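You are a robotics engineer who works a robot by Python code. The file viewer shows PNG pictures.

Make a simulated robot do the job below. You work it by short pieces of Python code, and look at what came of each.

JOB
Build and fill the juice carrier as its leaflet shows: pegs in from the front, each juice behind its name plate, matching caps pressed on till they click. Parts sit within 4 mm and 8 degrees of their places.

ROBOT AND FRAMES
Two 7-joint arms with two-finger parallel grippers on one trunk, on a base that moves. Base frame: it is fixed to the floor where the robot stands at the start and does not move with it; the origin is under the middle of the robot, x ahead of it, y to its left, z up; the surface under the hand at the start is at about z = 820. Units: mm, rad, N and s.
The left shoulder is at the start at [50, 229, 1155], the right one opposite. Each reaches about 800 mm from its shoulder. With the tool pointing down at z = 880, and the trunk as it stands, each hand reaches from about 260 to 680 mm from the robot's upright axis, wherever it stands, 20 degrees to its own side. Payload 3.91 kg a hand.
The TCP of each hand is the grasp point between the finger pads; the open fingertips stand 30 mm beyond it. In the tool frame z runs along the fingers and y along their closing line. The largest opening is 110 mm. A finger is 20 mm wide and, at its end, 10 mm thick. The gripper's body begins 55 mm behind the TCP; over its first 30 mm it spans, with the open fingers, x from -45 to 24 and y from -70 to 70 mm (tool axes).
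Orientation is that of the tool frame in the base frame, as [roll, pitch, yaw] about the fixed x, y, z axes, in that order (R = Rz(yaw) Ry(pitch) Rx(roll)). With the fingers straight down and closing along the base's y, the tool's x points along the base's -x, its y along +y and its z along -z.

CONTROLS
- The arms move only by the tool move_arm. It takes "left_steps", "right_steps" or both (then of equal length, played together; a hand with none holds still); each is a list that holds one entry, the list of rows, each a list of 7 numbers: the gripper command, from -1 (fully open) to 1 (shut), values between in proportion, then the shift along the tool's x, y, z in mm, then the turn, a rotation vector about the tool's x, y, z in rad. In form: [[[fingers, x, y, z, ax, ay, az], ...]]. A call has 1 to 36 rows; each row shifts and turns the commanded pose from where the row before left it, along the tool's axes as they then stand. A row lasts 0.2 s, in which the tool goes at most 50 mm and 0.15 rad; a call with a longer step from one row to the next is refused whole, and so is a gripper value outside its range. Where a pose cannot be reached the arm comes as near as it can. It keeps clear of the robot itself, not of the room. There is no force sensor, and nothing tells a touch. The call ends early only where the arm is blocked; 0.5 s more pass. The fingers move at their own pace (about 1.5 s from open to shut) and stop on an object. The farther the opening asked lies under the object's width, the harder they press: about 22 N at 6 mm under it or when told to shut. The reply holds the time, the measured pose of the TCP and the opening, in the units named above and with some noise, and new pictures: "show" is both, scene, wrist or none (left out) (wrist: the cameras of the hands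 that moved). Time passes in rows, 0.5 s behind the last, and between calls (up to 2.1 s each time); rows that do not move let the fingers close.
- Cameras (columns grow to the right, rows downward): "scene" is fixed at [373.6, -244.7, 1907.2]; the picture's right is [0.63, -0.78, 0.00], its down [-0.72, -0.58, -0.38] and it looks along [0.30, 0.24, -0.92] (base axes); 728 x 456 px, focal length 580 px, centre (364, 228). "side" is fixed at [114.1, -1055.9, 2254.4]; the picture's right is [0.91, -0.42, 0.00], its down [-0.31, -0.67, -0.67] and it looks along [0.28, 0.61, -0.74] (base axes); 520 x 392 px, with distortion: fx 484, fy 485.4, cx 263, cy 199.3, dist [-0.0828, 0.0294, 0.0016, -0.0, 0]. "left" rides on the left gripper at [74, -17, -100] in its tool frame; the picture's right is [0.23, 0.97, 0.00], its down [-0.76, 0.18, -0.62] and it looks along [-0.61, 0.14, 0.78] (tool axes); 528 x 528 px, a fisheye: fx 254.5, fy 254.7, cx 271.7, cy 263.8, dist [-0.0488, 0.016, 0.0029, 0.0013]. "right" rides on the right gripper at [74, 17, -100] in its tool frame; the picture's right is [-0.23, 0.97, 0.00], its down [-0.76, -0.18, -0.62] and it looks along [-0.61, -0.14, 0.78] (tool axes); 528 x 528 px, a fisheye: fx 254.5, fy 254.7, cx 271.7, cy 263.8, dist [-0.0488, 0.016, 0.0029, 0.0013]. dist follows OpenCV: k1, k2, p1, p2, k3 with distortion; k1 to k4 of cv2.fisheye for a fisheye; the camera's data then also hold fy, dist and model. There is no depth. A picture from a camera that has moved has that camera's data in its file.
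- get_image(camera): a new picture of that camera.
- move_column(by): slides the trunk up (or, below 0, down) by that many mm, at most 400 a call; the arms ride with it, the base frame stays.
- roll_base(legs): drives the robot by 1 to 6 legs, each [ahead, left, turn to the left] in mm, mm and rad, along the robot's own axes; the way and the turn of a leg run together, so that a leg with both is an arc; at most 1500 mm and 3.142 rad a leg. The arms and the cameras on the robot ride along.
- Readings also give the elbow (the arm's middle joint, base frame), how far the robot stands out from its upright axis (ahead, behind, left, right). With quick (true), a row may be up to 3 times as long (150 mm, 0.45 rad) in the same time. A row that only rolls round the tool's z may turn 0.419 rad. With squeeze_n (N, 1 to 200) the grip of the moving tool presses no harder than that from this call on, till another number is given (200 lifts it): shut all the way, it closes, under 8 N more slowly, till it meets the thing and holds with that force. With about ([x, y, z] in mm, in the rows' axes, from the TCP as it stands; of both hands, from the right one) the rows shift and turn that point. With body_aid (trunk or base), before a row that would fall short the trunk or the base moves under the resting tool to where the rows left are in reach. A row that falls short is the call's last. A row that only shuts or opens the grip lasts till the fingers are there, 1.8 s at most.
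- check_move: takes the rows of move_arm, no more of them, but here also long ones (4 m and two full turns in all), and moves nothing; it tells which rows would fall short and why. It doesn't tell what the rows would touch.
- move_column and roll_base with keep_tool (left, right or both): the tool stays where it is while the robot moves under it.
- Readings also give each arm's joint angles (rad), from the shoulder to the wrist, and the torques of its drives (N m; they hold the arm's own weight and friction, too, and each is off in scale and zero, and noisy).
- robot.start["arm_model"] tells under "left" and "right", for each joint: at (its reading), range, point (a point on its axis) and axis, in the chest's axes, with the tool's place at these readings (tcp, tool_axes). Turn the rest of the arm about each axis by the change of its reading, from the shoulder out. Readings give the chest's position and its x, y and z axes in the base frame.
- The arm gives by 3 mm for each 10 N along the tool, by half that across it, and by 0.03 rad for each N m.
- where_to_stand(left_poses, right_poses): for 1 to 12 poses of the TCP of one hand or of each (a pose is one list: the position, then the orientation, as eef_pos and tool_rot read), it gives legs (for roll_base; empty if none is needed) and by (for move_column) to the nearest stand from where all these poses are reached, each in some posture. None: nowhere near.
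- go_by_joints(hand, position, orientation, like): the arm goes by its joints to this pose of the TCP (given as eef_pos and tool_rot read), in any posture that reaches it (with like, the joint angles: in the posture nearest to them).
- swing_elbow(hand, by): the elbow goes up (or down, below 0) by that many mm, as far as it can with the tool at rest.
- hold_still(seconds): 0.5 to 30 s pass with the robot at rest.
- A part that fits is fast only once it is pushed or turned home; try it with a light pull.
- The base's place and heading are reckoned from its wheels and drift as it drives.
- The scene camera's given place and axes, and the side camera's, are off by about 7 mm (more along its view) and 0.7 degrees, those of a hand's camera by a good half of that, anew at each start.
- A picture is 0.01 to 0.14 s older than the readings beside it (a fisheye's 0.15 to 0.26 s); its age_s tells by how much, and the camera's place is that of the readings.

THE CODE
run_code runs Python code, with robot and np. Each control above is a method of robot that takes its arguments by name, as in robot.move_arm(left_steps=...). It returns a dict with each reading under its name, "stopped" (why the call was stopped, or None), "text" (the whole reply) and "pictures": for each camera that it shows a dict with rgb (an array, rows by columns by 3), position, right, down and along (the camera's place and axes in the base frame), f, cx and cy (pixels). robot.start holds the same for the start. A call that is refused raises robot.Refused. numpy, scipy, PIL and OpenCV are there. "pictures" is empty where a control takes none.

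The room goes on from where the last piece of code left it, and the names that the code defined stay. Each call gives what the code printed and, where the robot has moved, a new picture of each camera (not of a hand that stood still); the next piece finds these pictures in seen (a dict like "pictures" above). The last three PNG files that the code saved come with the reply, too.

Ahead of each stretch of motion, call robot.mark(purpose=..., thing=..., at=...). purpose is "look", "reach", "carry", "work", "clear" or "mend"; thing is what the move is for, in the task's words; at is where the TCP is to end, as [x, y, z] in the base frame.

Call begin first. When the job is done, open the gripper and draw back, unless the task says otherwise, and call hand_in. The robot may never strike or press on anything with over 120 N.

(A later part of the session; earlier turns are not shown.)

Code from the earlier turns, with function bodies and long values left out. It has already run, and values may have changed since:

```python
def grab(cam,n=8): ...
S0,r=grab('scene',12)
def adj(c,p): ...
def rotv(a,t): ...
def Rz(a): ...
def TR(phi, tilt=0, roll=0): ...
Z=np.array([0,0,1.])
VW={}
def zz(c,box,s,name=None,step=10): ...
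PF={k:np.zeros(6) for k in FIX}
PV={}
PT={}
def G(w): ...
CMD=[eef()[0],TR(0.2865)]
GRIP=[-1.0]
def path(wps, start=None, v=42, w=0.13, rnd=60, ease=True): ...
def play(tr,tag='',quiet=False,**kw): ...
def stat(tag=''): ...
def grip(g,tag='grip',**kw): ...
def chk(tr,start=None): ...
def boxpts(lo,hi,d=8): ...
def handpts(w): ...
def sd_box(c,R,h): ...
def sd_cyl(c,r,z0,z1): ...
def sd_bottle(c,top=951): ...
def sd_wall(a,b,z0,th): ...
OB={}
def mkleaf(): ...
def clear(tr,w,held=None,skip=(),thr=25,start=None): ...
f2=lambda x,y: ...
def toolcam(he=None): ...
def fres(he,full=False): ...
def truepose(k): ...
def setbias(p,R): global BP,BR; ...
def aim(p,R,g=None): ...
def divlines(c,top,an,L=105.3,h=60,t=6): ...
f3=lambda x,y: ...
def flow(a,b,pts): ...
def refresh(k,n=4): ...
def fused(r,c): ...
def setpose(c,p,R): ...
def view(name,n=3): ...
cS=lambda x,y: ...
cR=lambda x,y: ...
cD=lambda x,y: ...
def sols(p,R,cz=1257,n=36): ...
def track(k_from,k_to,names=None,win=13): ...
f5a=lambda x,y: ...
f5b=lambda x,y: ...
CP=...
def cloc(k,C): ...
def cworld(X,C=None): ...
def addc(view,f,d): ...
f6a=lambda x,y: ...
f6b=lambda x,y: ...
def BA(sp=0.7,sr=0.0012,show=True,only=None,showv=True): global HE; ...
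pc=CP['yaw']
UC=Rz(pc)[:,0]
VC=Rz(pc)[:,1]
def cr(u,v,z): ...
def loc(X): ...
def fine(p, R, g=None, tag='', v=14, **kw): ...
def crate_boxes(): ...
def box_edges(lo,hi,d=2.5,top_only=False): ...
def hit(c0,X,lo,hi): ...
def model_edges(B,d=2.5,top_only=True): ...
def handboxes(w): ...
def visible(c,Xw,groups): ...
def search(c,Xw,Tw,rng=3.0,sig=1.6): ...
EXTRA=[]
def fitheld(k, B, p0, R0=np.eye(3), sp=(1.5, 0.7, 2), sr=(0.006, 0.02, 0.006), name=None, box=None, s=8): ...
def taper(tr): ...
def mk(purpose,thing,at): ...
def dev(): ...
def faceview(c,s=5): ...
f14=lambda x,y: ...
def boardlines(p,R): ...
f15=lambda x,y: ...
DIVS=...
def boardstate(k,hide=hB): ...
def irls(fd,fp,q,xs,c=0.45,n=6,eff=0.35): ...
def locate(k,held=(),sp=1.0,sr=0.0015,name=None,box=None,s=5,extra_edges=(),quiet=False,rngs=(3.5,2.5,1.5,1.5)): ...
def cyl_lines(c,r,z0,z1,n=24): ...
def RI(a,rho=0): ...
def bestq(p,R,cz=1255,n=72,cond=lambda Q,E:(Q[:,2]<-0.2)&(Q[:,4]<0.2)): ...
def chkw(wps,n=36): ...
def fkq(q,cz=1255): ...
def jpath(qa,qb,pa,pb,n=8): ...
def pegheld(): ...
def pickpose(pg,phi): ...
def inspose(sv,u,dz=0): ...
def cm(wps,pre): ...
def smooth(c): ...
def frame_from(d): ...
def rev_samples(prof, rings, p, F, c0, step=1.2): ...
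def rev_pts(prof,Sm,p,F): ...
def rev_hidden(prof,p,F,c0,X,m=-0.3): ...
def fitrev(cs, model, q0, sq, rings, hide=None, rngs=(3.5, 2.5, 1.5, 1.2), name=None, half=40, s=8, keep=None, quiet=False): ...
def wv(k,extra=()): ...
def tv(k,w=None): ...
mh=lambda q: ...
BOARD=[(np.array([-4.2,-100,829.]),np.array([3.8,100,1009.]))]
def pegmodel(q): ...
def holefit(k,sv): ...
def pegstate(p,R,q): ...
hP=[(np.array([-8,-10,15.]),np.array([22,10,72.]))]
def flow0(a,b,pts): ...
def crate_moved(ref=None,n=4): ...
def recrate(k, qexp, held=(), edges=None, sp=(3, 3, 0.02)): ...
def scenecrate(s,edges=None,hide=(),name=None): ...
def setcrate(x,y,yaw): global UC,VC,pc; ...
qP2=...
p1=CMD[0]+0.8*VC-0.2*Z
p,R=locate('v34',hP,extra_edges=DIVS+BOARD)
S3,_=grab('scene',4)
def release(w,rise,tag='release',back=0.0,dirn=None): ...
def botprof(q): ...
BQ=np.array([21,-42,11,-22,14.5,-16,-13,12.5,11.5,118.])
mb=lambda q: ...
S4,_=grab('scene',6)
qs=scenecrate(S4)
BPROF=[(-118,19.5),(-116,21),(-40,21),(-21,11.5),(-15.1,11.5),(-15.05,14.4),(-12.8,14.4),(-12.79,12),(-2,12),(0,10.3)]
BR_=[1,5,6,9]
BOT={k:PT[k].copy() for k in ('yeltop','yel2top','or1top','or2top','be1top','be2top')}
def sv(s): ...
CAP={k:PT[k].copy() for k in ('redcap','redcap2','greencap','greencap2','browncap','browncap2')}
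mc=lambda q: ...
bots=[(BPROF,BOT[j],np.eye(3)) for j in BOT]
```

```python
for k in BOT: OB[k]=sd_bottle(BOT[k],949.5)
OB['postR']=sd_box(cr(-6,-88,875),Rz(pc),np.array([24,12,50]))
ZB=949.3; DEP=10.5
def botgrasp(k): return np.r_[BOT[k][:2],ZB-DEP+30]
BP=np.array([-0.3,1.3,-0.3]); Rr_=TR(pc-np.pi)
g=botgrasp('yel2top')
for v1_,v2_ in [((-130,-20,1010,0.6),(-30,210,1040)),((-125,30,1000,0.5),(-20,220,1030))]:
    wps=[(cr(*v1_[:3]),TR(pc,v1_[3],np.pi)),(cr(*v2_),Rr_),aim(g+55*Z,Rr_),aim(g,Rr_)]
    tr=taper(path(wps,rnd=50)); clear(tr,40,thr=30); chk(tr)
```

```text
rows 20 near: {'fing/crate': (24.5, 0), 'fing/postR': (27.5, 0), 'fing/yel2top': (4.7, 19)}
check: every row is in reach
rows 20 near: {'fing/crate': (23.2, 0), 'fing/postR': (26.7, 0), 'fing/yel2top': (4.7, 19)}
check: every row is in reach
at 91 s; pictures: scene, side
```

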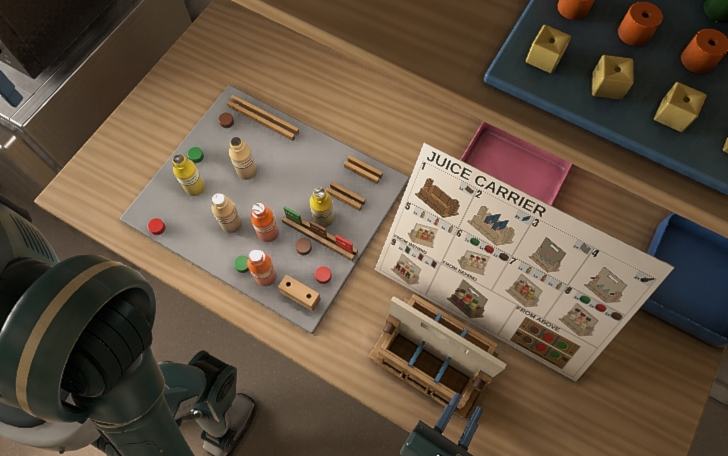

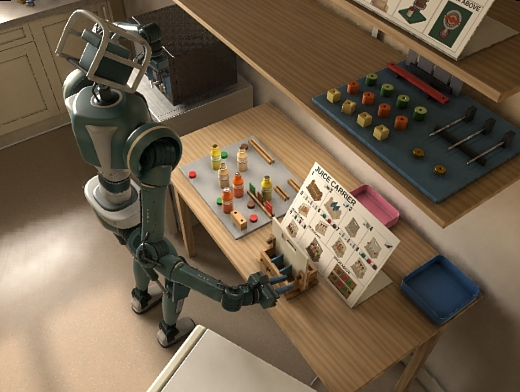

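```python
mk('reach','apple juice bottle',g)
wps=[(cr(-130,-10,1005),TR(pc,0.6,np.pi),G(40)),(cr(-30,210,1040),Rr_),aim(g+55*Z,Rr_),aim(g,Rr_)]
play(taper(path(wps,rnd=50)),'at yel2')
def botintool(k,guess,sq=(1.5,1.5,1.5,0.003,0.003),name=None,hide=None,keep=None,w=None):
    m=lambda q:(BPROF,np.array(q[:3]),rotv([1,0,0],q[3])@rotv([0,1,0],q[4])@np.diag([1.,-1,-1]))
    q=fitrev([tv(k,w)],m,guess,sq,BR_,name=name,half=75,s=6,hide=hide,keep=keep); return q,m
view('v36'); p,R=truepose('v36'); print(R.T@(BOT['yel2top']-p))
qh,mB=botintool('v36',np.r_[R.T@(BOT['yel2top']-p),0,0],name='a.png')
```

```text
at yel2 t=95.2 cmd [683.64 113.46 969.1 ] read-cmd [0.46 1.44 0.  ] [-0.1   0.05  0.07] cam-cmd [-0.22  1.06 -0.52] [-0.14  0.    0.15] w 40.4
    q [-1.1   2.34  0.58  1.79 -1.34  0.91  0.91] tau [12.78  2.78  4.63 -1.56  0.16 -0.07 -0.03] elbow [545.0, -81.0, 1342.0] chest z 1252.9
[-0.65 -0.08 19.57]
fitrev [-1.079, -0.302, 20.701, 0.004, 0.002] n 339 mad 0.21
at 95 s; pictures: scene, right, side, a.png
```

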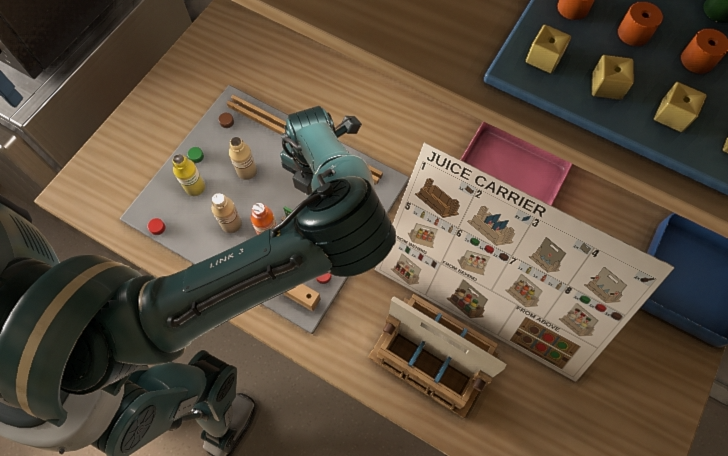

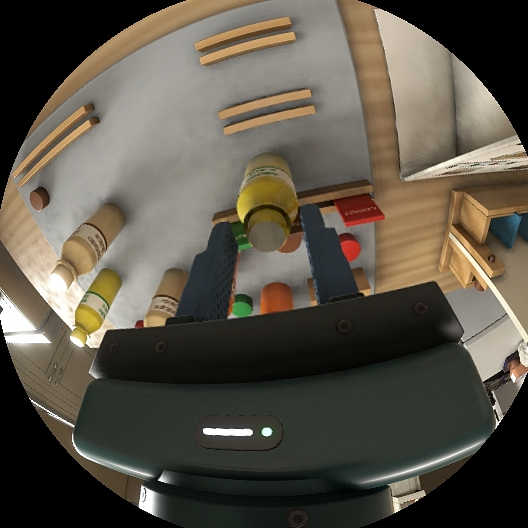

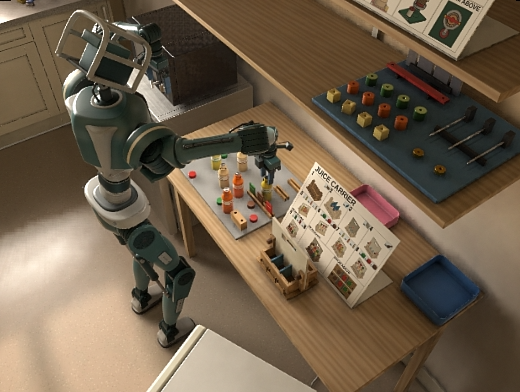

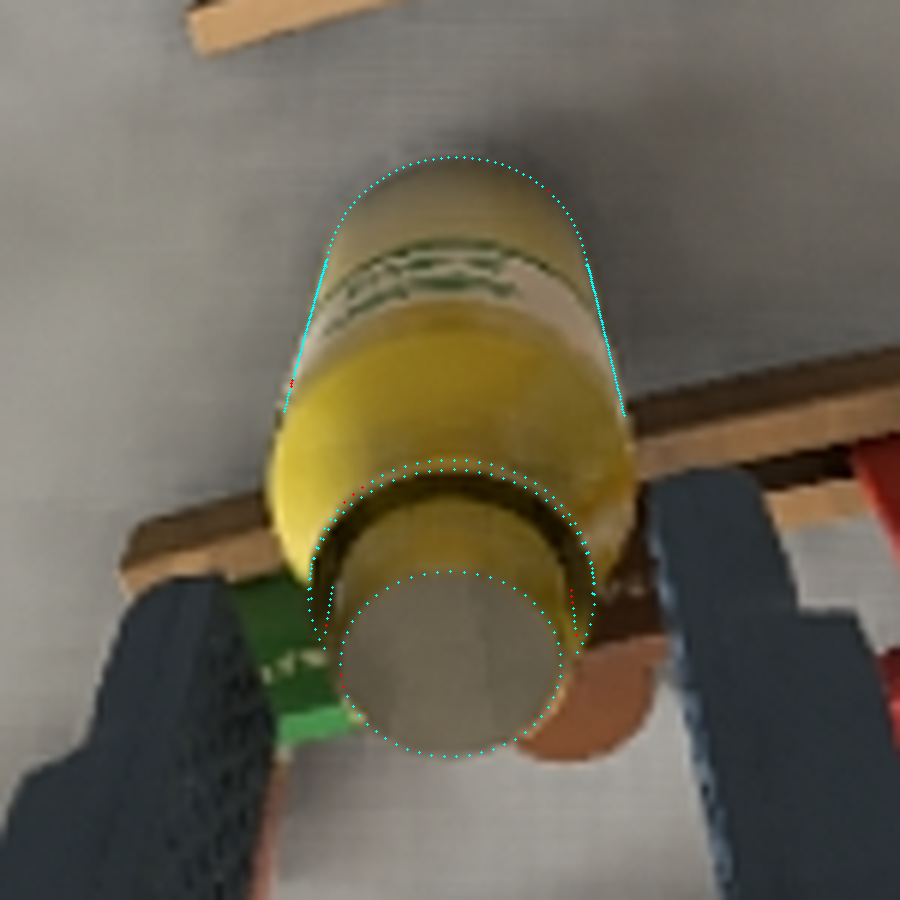

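```python
tgt=CMD[0]+R@np.array([-0.8,0,1.2]); play([(tgt,CMD[1],GRIP[0]),(tgt,CMD[1],1.0)],'grip bottle')
heldBot=np.array([[r*np.cos(t),r*np.sin(t),19.5-h] for h,r in [(-118,21),(-100,21),(-80,21),(-60,21),(-40,21),(-14,14.5)] for t in np.linspace(0,2*np.pi,16,endpoint=False)])
CELLV={'beige':52.6,'orange':-0.3,'yellow':-52.9}; CU=27.2
OB['divs']=sd_box(cr(0,0,859),Rz(pc),np.array([53,29,30]))
OB.pop('yel2top')
BP=np.array([-0.5,0.8,-2.2])
def carry_rear(cv,zl=1052,via=None):
    wps=[(np.r_[CMD[0][:2],zl],CMD[1])]+(via or [])+[(cr(46,140,1050),Rr_),(cr(42,cv+25,1048),Rr_),aim(cr(CU+1,cv,1041),Rr_),aim(cr(CU,cv,1031),Rr_)]
    return taper(path(wps,rnd=40,v=38))
tr=carry_rear(CELLV['yellow']); clear(tr,24,heldBot,thr=25); chk(tr)
```

```text
grip bottle t=96.1 cmd [682.85 113.36 967.9 ] read-cmd [ 0.45  1.24 -0.  ] [-0.08 -0.07  0.07] cam-cmd [-1.11  1.64 -1.07] [-0.07 -0.12  0.02] w 22.1
    q [-1.1   2.33  0.58  1.8  -1.34  0.9   0.91] tau [13.22  2.43  4.41 -1.23  0.19  0.02  0.01] elbow [543.7, -78.6, 1341.8] chest z 1252.9
rows 17 near: {'held/plates': (14.2, 2), 'held/table': (15.1, 0), 'held/postL': (5.6, 9), 'held/board': (2.6, 16), 'held/divs': (7.7, 16), 'fing/board': (13.6, 16), 'held/postR': (3.2, 16), 'held/crate': (16.7, 16)}
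check: every row is in reach
at 96 s; pictures: scene, right, side
```

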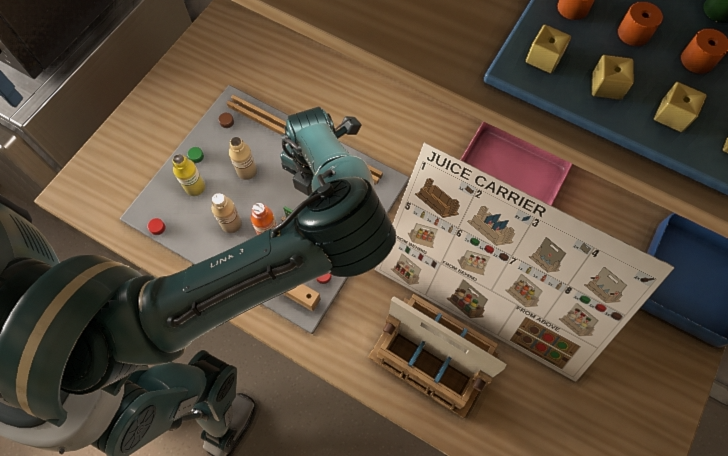

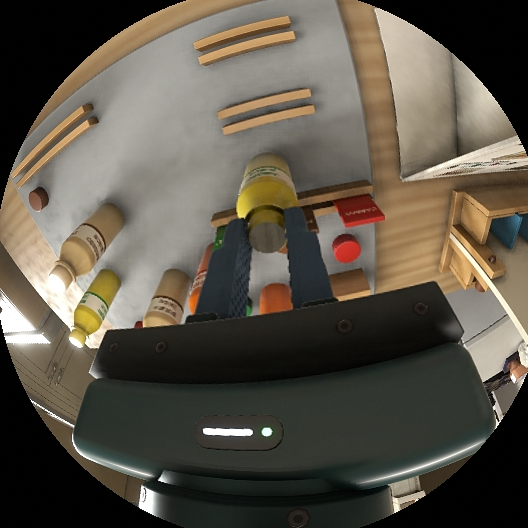

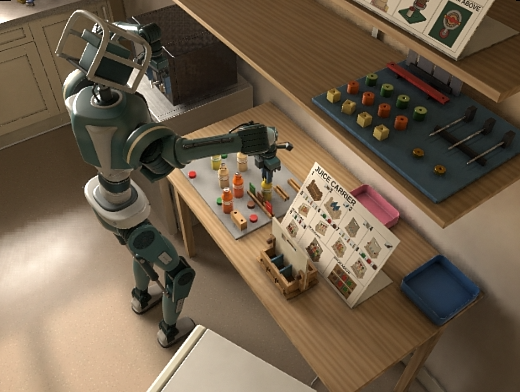

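```python
def carry_rear(cv,zl=1056,via=None):
    wps=[(np.r_[CMD[0][:2],zl],CMD[1])]+(via or [])+[(cr(58,150,1058),Rr_),(cr(50,cv+22,1054),Rr_),aim(cr(CU+4,cv,1042),Rr_),aim(cr(CU+1.5,cv,1030),Rr_)]
    return taper(path(wps,rnd=40,v=38))
mk('carry','apple juice bottle',cr(CU,CELLV['yellow'],967))
tr=carry_rear(CELLV['yellow']); clear(tr,24,heldBot,thr=25); play(tr,'over cell')
hBot=[(np.array([-22,-22,18.]),np.array([22,22,140.]))]
def botstate(k,name=None):
    view(k); p,R=locate(k,hBot,extra_edges=DIVS+BOARD,name='b.png' if name else None,box=(100,70,400,320),s=4.5)
    q,m=botintool(k,np.r_[-0.3,-0.3,19.7,0,0],sq=(1,0.5,0.7,0.02,0.02),name=name); prof,a,F=m(q)
    top=loc(p+R@a); bot=loc(p+R@(a-118*F[:,2])); print('top',top,'bottom',bot); return top,bot
top,bot=botstate('v37','a.png')
```

```text
rows 17 near: {'held/plates': (15.1, 2), 'held/table': (15.2, 0), 'held/postL': (15.7, 9), 'held/board': (4.1, 16), 'held/postR': (4.2, 16), 'held/divs': (6.8, 16), 'fing/board': (15.1, 16), 'held/crate': (15.7, 16)}
over cell t=99.7 cmd [ 644.22 -268.32 1032.2 ] read-cmd [ 1.38 -0.18 -0.1 ] [-0.1   0.05  0.07] cam-cmd [ 0.25  0.85 -0.56] [0.   0.03 0.11] w 21.8
    q [-0.43  1.26  0.69  1.4  -1.9   1.75 -0.21] tau [ 4.04 13.14  5.84  2.2   0.16 -0.06  0.  ] elbow [351.0, -225.6, 1177.1] chest z 1256.0
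locate v37 n 574 mad 0.20 corr [ 0.41  0.22 -1.62] [ 0.02  0.01 -0.02] tool in crate [  30.59  -53.08 1029.94]
fitrev [-0.729, 0.127, 18.967, 0.011, 0.005] n 262 mad 0.14
top [  29.85  -53.21 1010.98] bottom [ 30.38 -51.9  892.98]
at 100 s; pictures: scene, right, side, b.png, a.png
```

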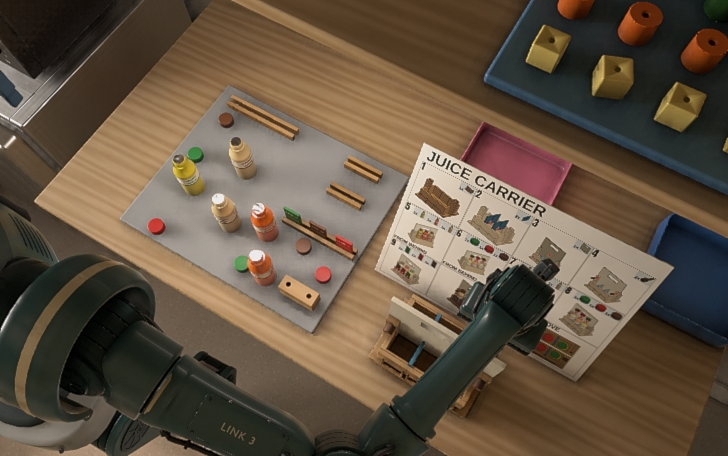

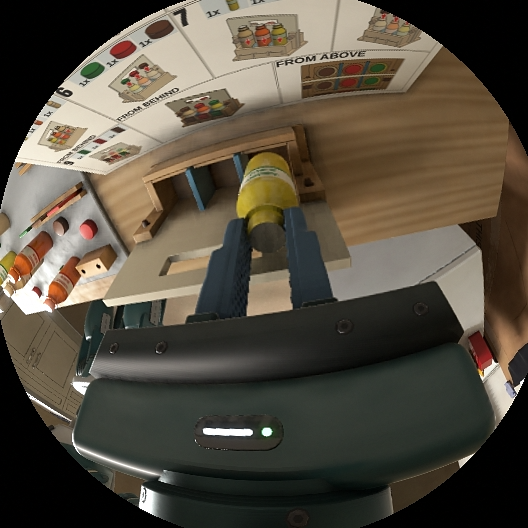

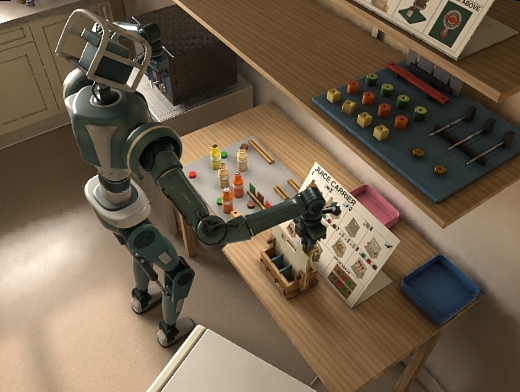

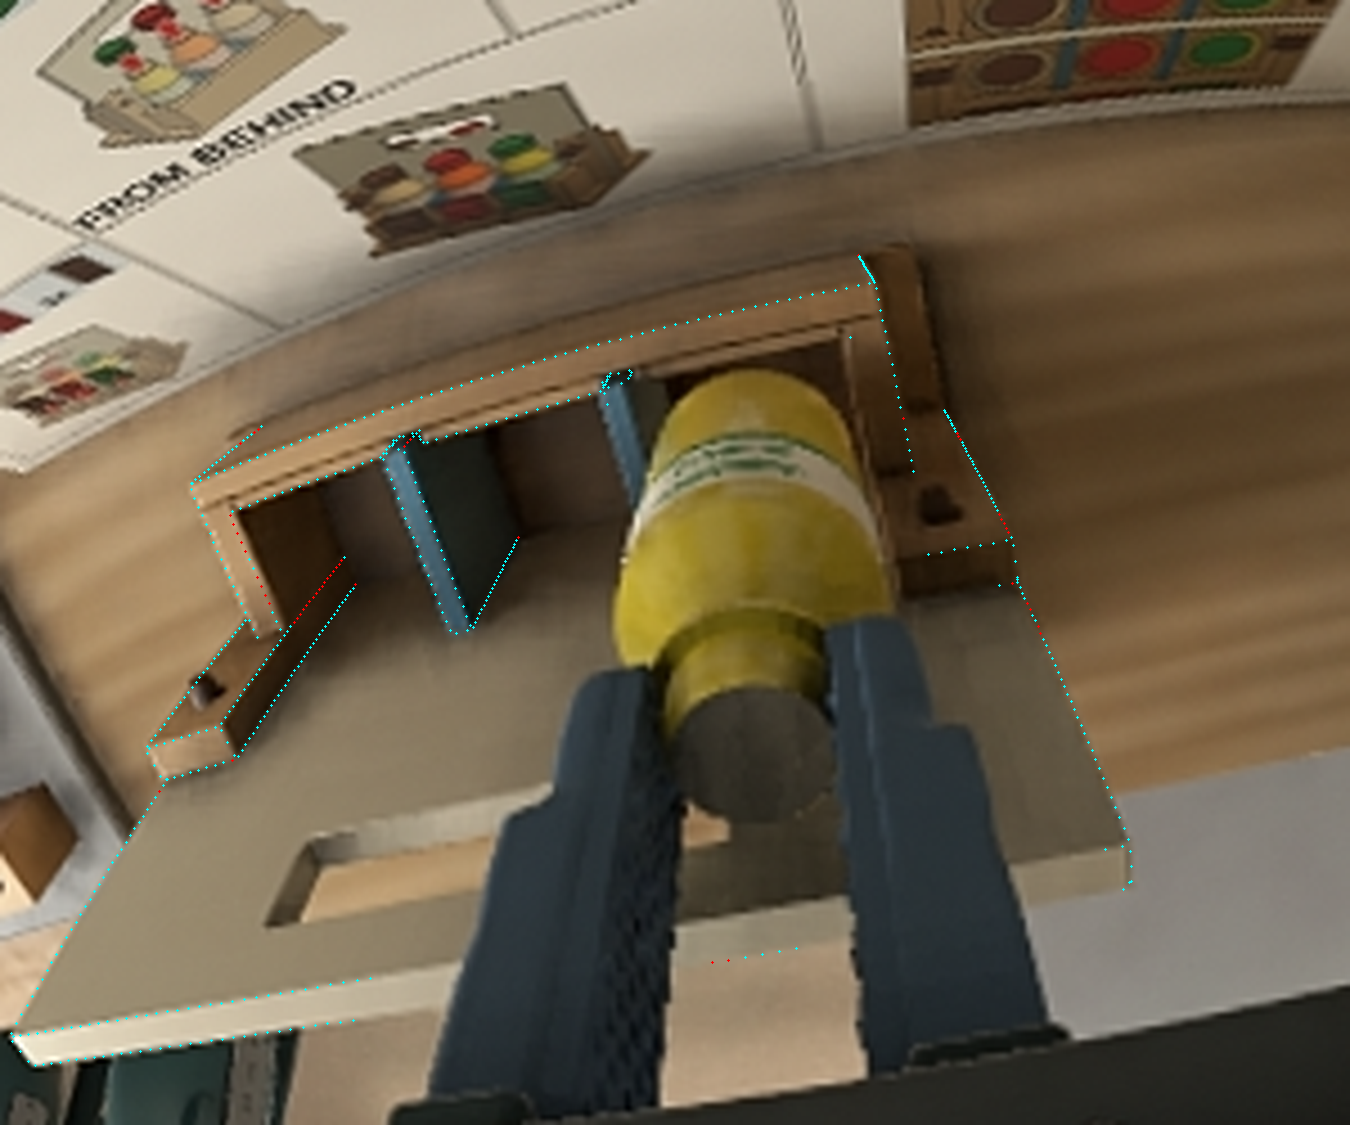

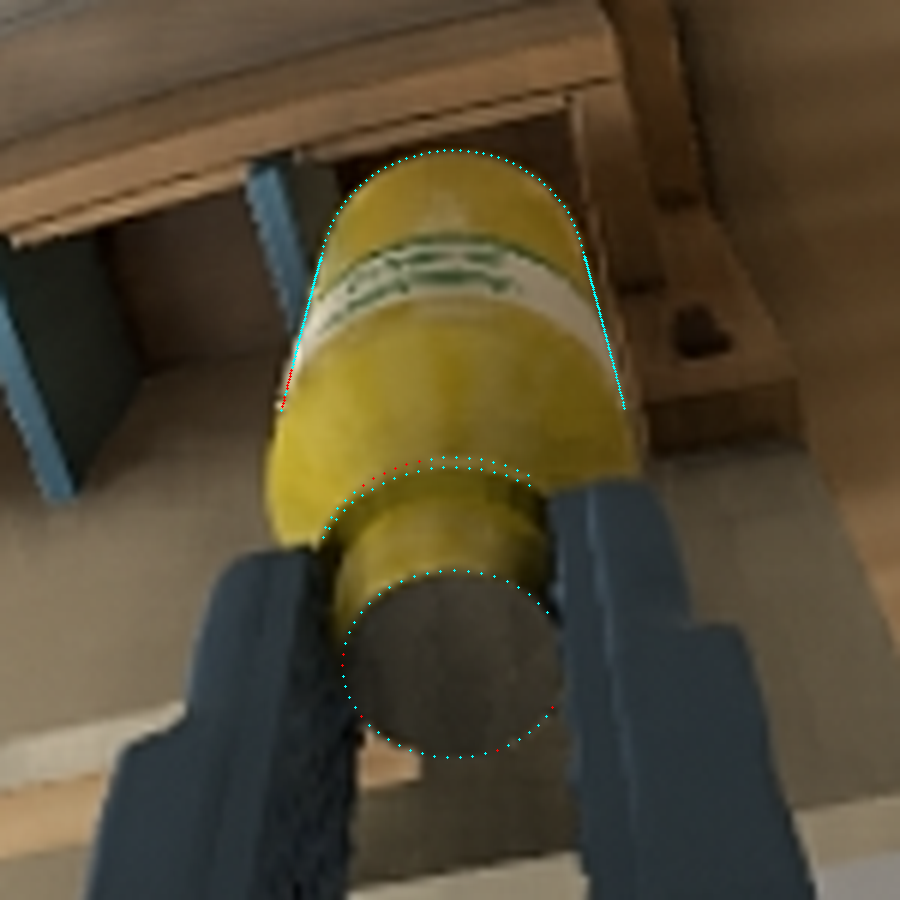

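```python
def setbottle(top,bot,u,v,tag='set bottle',press=1.0):
    mid=0.7*bot+0.3*top; d=(u-mid[0])*UC+(v-mid[1])*VC; dz=bot[2]-CP['zb']+press; print('shift',u-mid[0],v-mid[1],'down',dz)
    p1=CMD[0]+d; zs=[1.5,7,16]+list(np.linspace(16,dz-5,4)[1:])+[dz-1,dz]
    return play([(p1-z*Z,CMD[1],GRIP[0]) for z in zs],tag)
setbottle(top,bot,CU,CELLV['yellow'])
top,bot=botstate('v38')
```

```text
shift -3.021841502052421 -0.6069593198749317 down 65.31236925513736
set bottle t=101.5 cmd [ 641.3  -269.3   966.89] read-cmd [0.4  1.8  1.11] [-0.1   0.05  0.07] cam-cmd [-1.61  0.62  0.78] [-0.12 -0.09  0.09] w 21.8
    q [-0.42  1.2   0.55  1.36 -1.92  1.59 -0.22] tau [ 3.7  12.39  4.51  1.78  0.12 -0.21  0.04] elbow [344.2, -221.4, 1157.2] chest z 1256.1
locate v38 n 488 mad 0.25 corr [-0.22 -0.28 -2.49] [ 0.05  0.04 -0.01] tool in crate [ 25.71 -53.23 965.32]
fitrev [-0.56, 0.046, 18.604, 0.009, 0.009] n 262 mad 0.17
top [ 25.15 -53.31 946.71] bottom [ 26.14 -52.43 828.72]
at 102 s; pictures: scene, right, side
```

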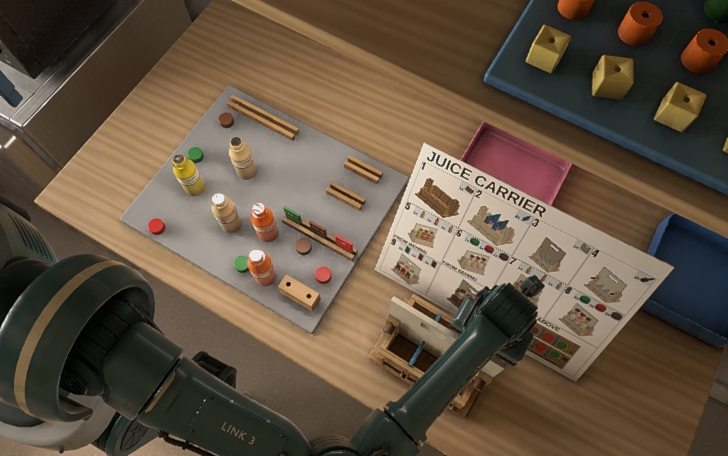

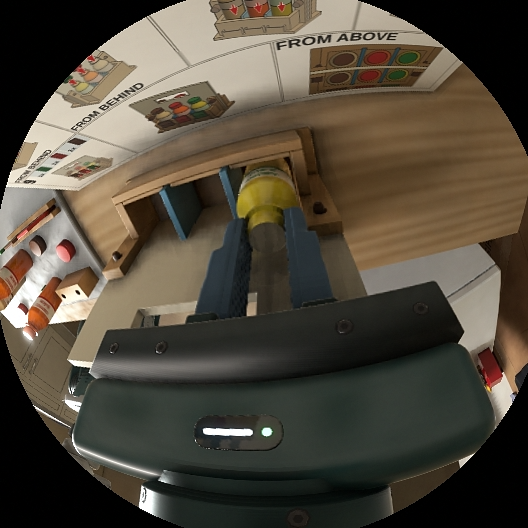

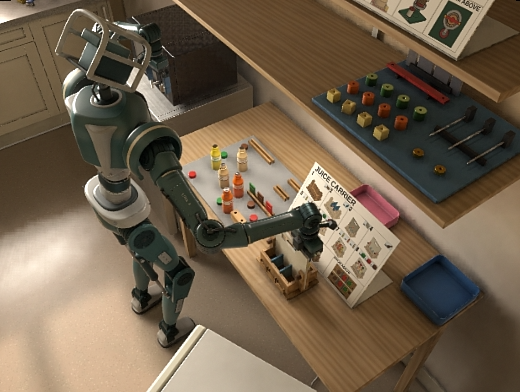

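```python
PLACED={}
def fitplaced(k,key,guess,name=None,edges=None):
    hide=[(BPROF,cworld(x),np.eye(3)) for j,x in PLACED.items() if j!=key]
    fr=(np.array([CP['x'],CP['y'],0]),Rz(pc))
    q=fitrev([wv(k,[(fr,crate_boxes()+DIVS+BOARD,0.5)])],lambda q:(BPROF,cworld(q),np.eye(3)),np.r_[guess[:2],946.7],[2,2,0.3],BR_,hide=hide,name=name,half=60,s=7)
    PLACED[key]=q; return q
def botboxes(): return [(np.array([x[0]-20,x[1]-20,829.]),np.array([x[0]+20,x[1]+20,915.])) for x in PLACED.values()]+[(np.array([x[0]-14,x[1]-14,915.]),np.array([x[0]+14,x[1]+14,952.])) for x in PLACED.values()]
mk('clear','apple juice bottle',CMD[0]+35*Z)
release(38,32,back=1.0)
PLACED['Ry']=np.array([26,-52.5,946.7]); EXTRA[:]=botboxes()
view('v39'); locate('v39',extra_edges=DIVS+BOARD); fitplaced('v39','Ry',PLACED['Ry'],'a.png'); OB['Ry']=sd_bottle(cworld(PLACED['Ry']),949)
BP=np.array([-0.3,1.3,-0.3])
g=botgrasp('or2top')-0.8*Z
wps=[(cr(42,-20,1012),Rr_,G(40)),(cr(45,150,1025),Rr_),aim(g+50*Z,Rr_),aim(g,Rr_)]
tr=taper(path(wps,rnd=40)); clear(tr,40,thr=25); chk(tr)
```

```text
locate v39 n 537 mad 0.21 corr [-0.07 -0.96 -2.13] [-0.01  0.   -0.03] tool in crate [ 26.06 -53.69 996.59]
fitrev [25.296, -52.297, 946.747] n 310 mad 0.23
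rows 16 near: {'fing/board': (16.4, 0), 'fing/Ry': (24.2, 0), 'fing/or2top': (4.7, 15)}
check: every row is in reach
at 104 s; pictures: scene, right, side, a.png
```

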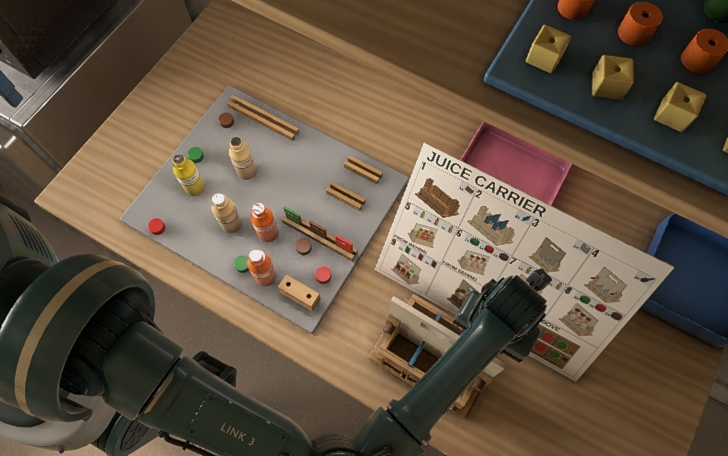

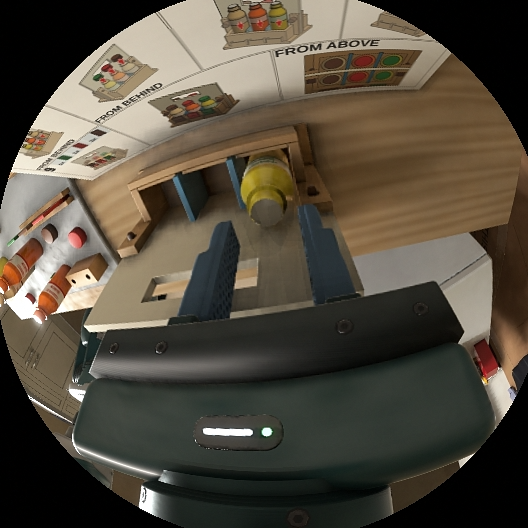

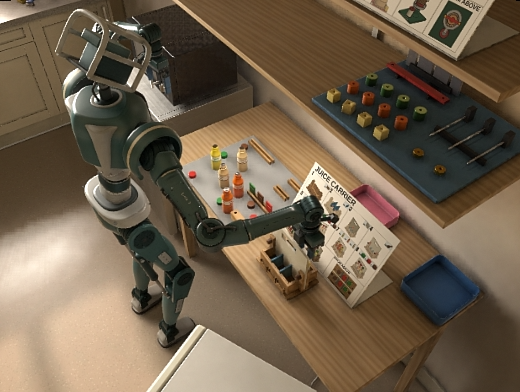

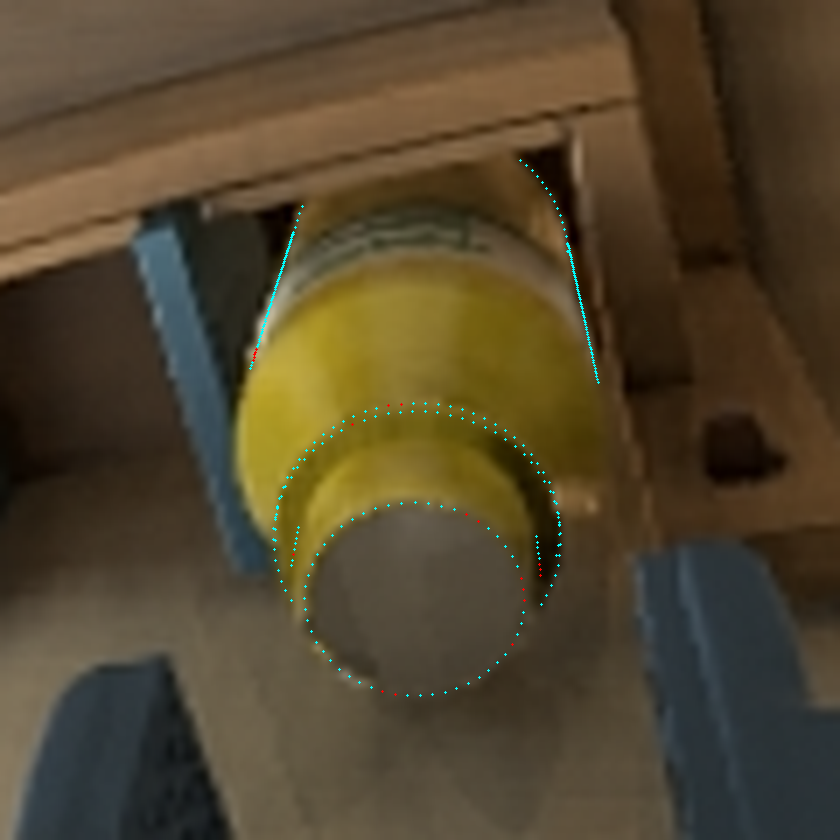

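```python
mk('reach','carrot juice bottle',g); play(tr,'at or2')
def atbottle(k,key,name='a.png'):
    view(k); p,R=truepose(k); e=R.T@(BOT[key]-p)
    hide=[(BPROF,R.T@(BOT[j]-p),R.T) for j in BOT if j!=key and j in OB]
    q,m=botintool(k,np.r_[e,0,0],name=name,hide=hide); print('expected',e); return q,R
qh,R=atbottle('v40','or2top')
```

```text
at or2 t=107.3 cmd [590.88 177.29 968.3 ] read-cmd [0.42 1.71 0.4 ] [0.18 0.25 0.18] cam-cmd [ 0.38  1.16 -0.75] [0.2  0.32 0.19] w 39.8
    q [ 0.81  0.89 -1.    2.1  -2.    1.73  1.2 ] tau [10.05  3.42  4.93  2.65  0.15 -0.07 -0.02] elbow [502.0, -105.2, 1117.7] chest z 1254.6
fitrev [-1.916, -0.746, 19.617, 0.001, 0.006] n 340 mad 0.20
expected [-0.62 -0.18 19.13]
at 107 s; pictures: scene, right, side, a.png
```

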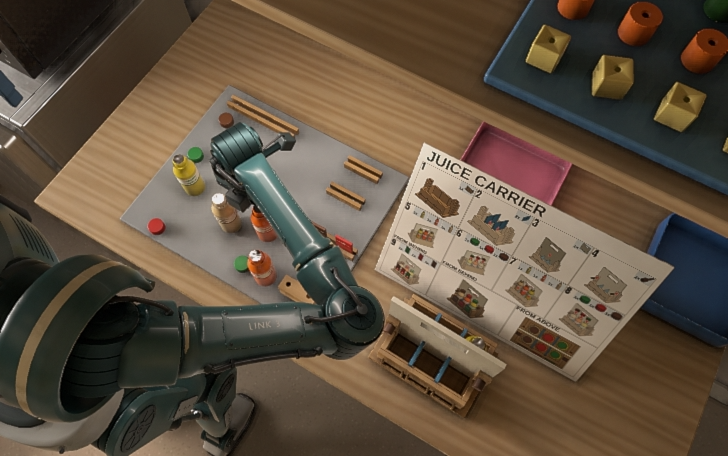

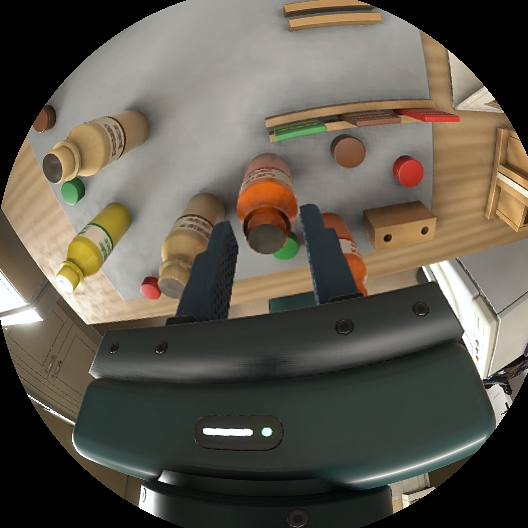

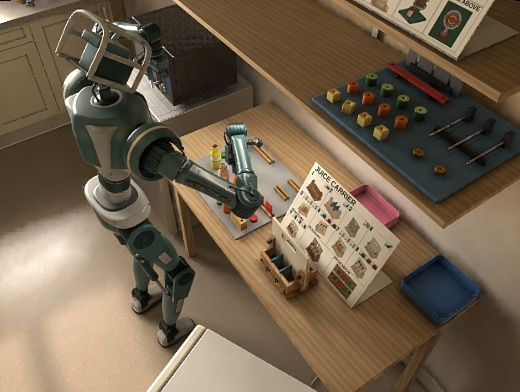

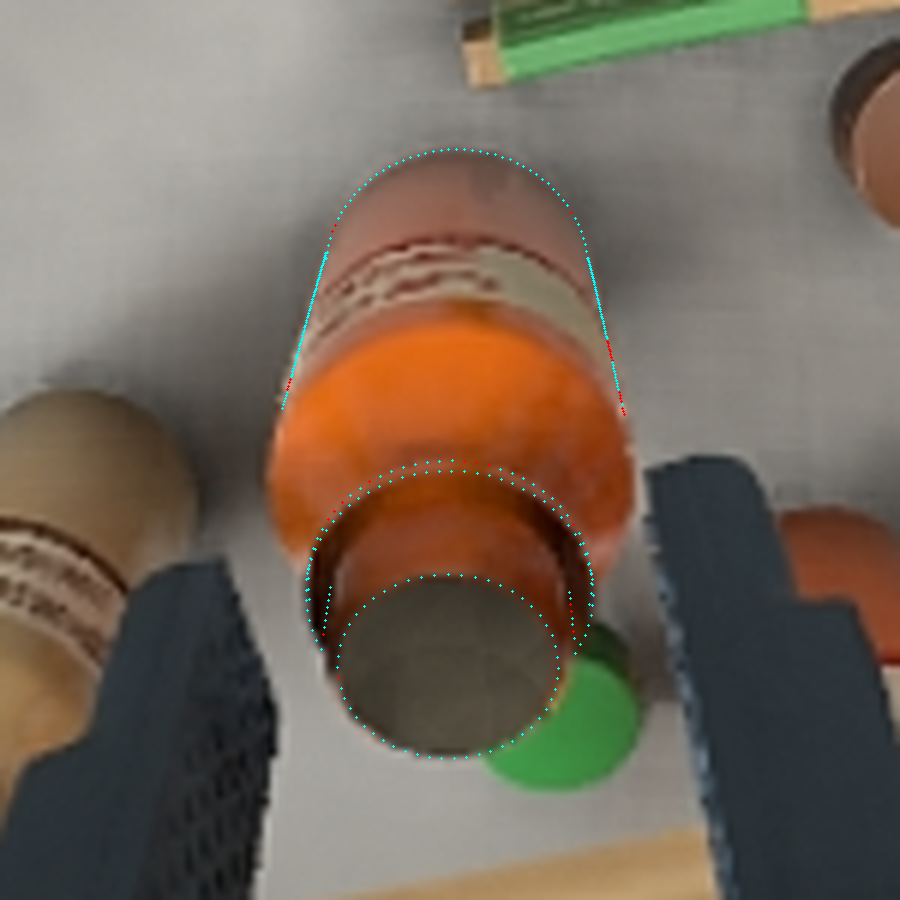

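```python
def gripbottle(q,R,key):
    d=np.array([q[0]+0.3,q[1]+0.1,q[2]-19.4]); tgt=CMD[0]+R@d
    play(([(tgt,CMD[1],GRIP[0])] if np.abs(d).max()>0.6 else [])+[(tgt if np.abs(d).max()>0.6 else CMD[0],CMD[1],1.0)],'grip bottle'); OB.pop(key)
gripbottle(qh,R,'or2top')
BP=np.array([0.8,0.8,-2.2])
mk('carry','carrot juice bottle',cr(CU,CELLV['orange'],967))
tr=carry_rear(CELLV['orange'],zl=1062); clear(tr,24,heldBot,thr=22); chk(tr)
```

```text
grip bottle t=108.2 cmd [589.19 177.73 968.09] read-cmd [ 0.51  1.27 -0.09] [0.3  0.15 0.18] cam-cmd [ 1.09  0.33 -0.93] [0.2  0.25 0.18] w 21.5
    q [ 0.8   0.89 -1.    2.1  -2.    1.73  1.2 ] tau [10.39  3.14  4.84  2.36  0.19  0.03  0.  ] elbow [503.1, -110.0, 1116.7] chest z 1254.6
rows 17 near: {'held/table': (15.9, 0), 'held/postL': (14.5, 11), 'held/board': (2.8, 16), 'fing/board': (13.8, 16), 'held/divs': (5.7, 16), 'held/Ry': (8.4, 16), 'held/crate': (15.7, 16)}
check: every row is in reach
at 108 s; pictures: scene, right, side
```

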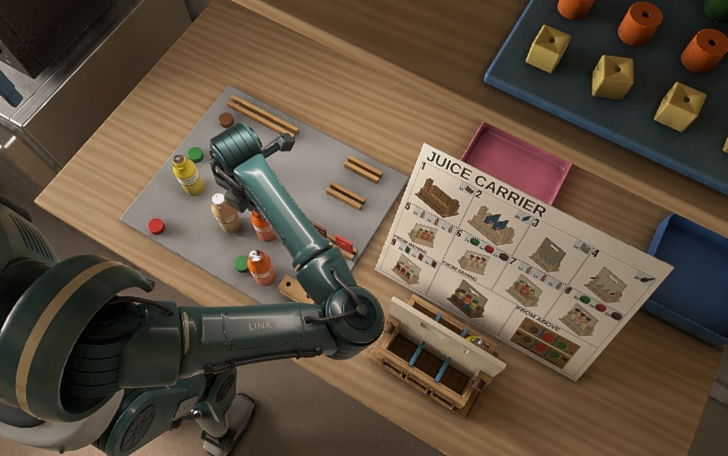

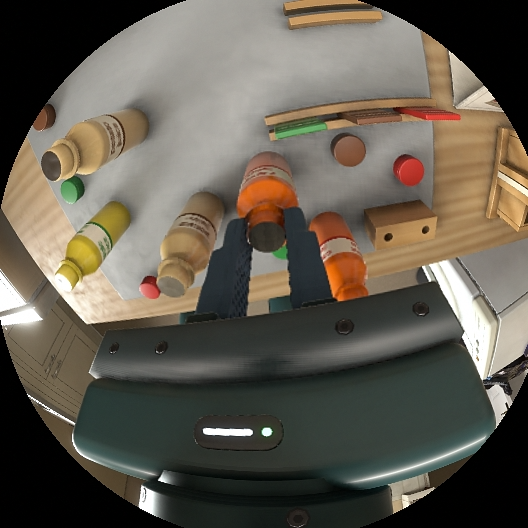

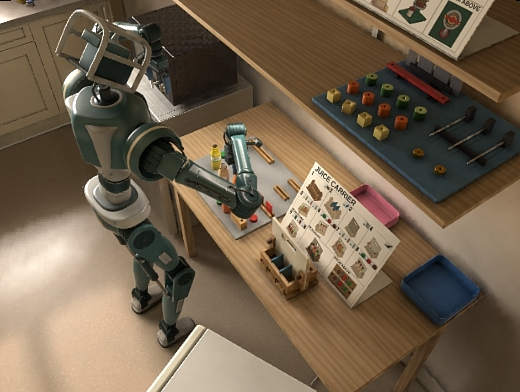

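```python
play(tr,'over cell'); top,bot=botstate('v41','a.png')
```

```text
over cell t=111.7 cmd [ 636.48 -216.12 1032.2 ] read-cmd [0.02 0.32 0.6 ] [-0.03 -0.06 -0.39] cam-cmd [ 1.41  0.38 -0.  ] [ 0.  -0.  -0.3] w 21.5
    q [ 0.92  1.77 -1.16  1.6  -1.46  1.34  0.01] tau [ 4.11  8.77  6.17 -0.92  0.21 -0.05  0.  ] elbow [347.1, -232.6, 1289.9] chest z 1255.0
locate v41 n 520 mad 0.22 corr [ 1.28  0.43 -1.13] [ 0.02  0.01 -0.04] tool in crate [  29.81   -0.78 1030.97]
fitrev [-0.201, 0.116, 18.684, 0.002, 0.008] n 261 mad 0.25
top [  29.61   -0.91 1012.28] bottom [ 30.57  -0.67 894.29]
at 112 s; pictures: scene, right, side, b.png, a.png
```

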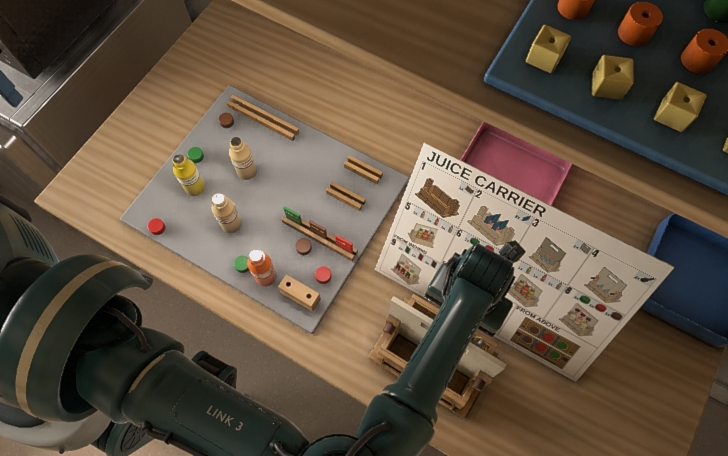

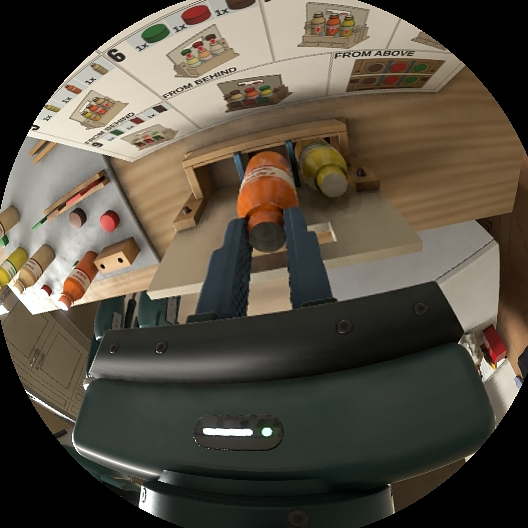

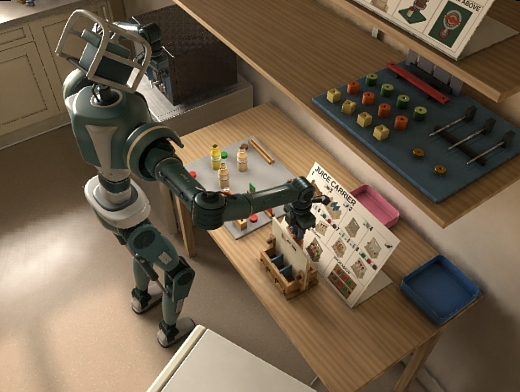

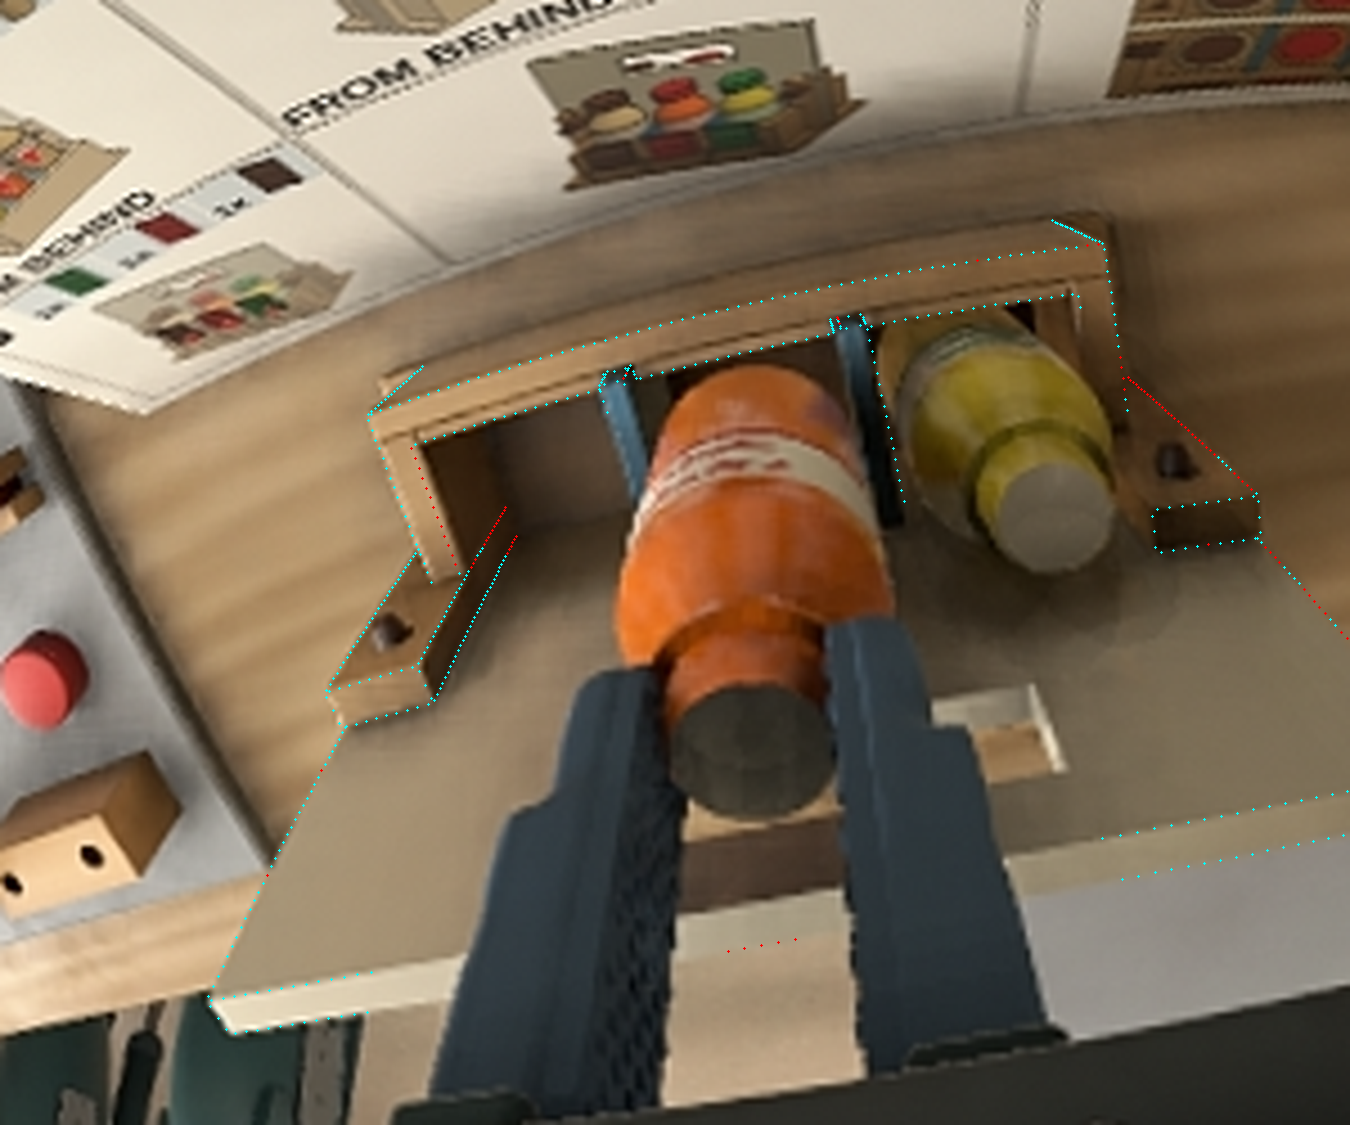

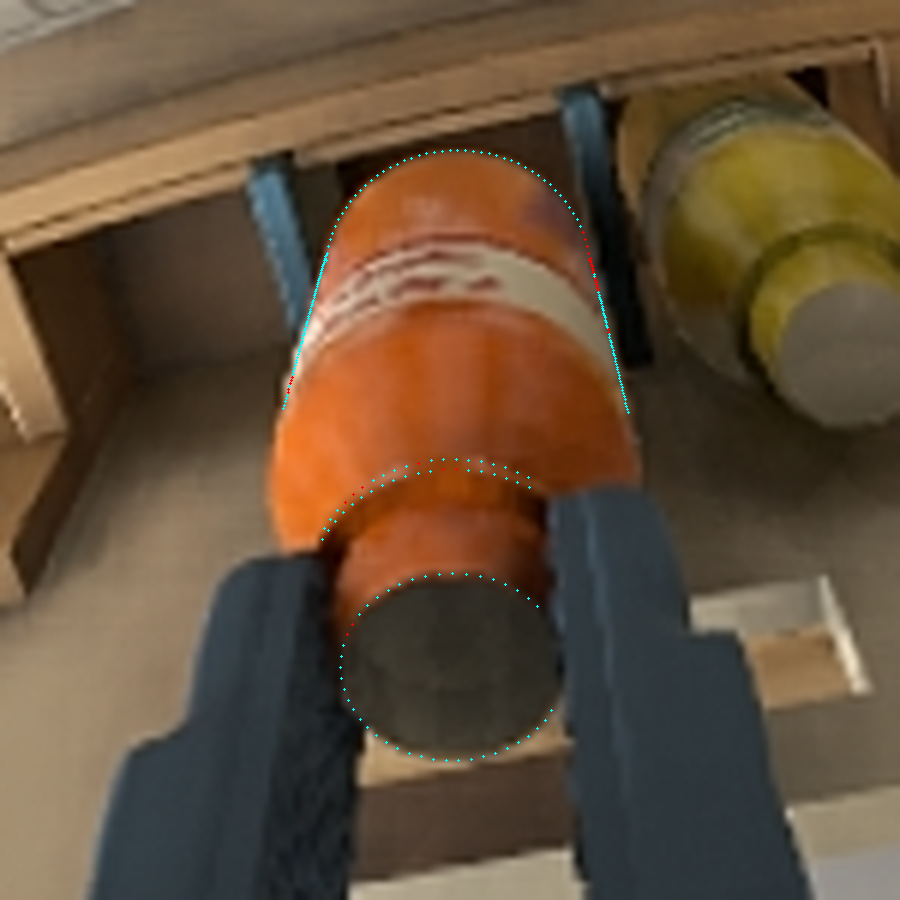

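```python
setbottle(top,bot,CU+0.7,CELLV['orange'])
top,bot=botstate('v42')
```

```text
shift -2.3836507989807174 0.4406108175921842 down 66.61714907403541
set bottle t=113.6 cmd [ 634.06 -215.98  965.58] read-cmd [1.64 2.28 3.42] [-0.01 -0.17 -0.39] cam-cmd [0.41 0.67 1.87] [ 0.   -0.04 -0.4 ] w 21.5
    q [ 0.84  1.71 -1.26  1.57 -1.46  1.15  0.02] tau [ 1.73  7.48  3.28 -0.94  0.13 -0.22 -0.06] elbow [356.0, -233.7, 1276.5] chest z 1255.5
locate v42 n 393 mad 0.29 corr [-0.01 -0.39 -2.18] [-0.02  0.04 -0.04] tool in crate [ 26.7    0.41 966.15]
fitrev [-0.457, -0.026, 19.022, 0.001, 0.009] n 262 mad 0.16
top [ 26.27   0.43 947.13] bottom [ 27.52   0.54 829.14]
at 114 s; pictures: scene, right, side
```

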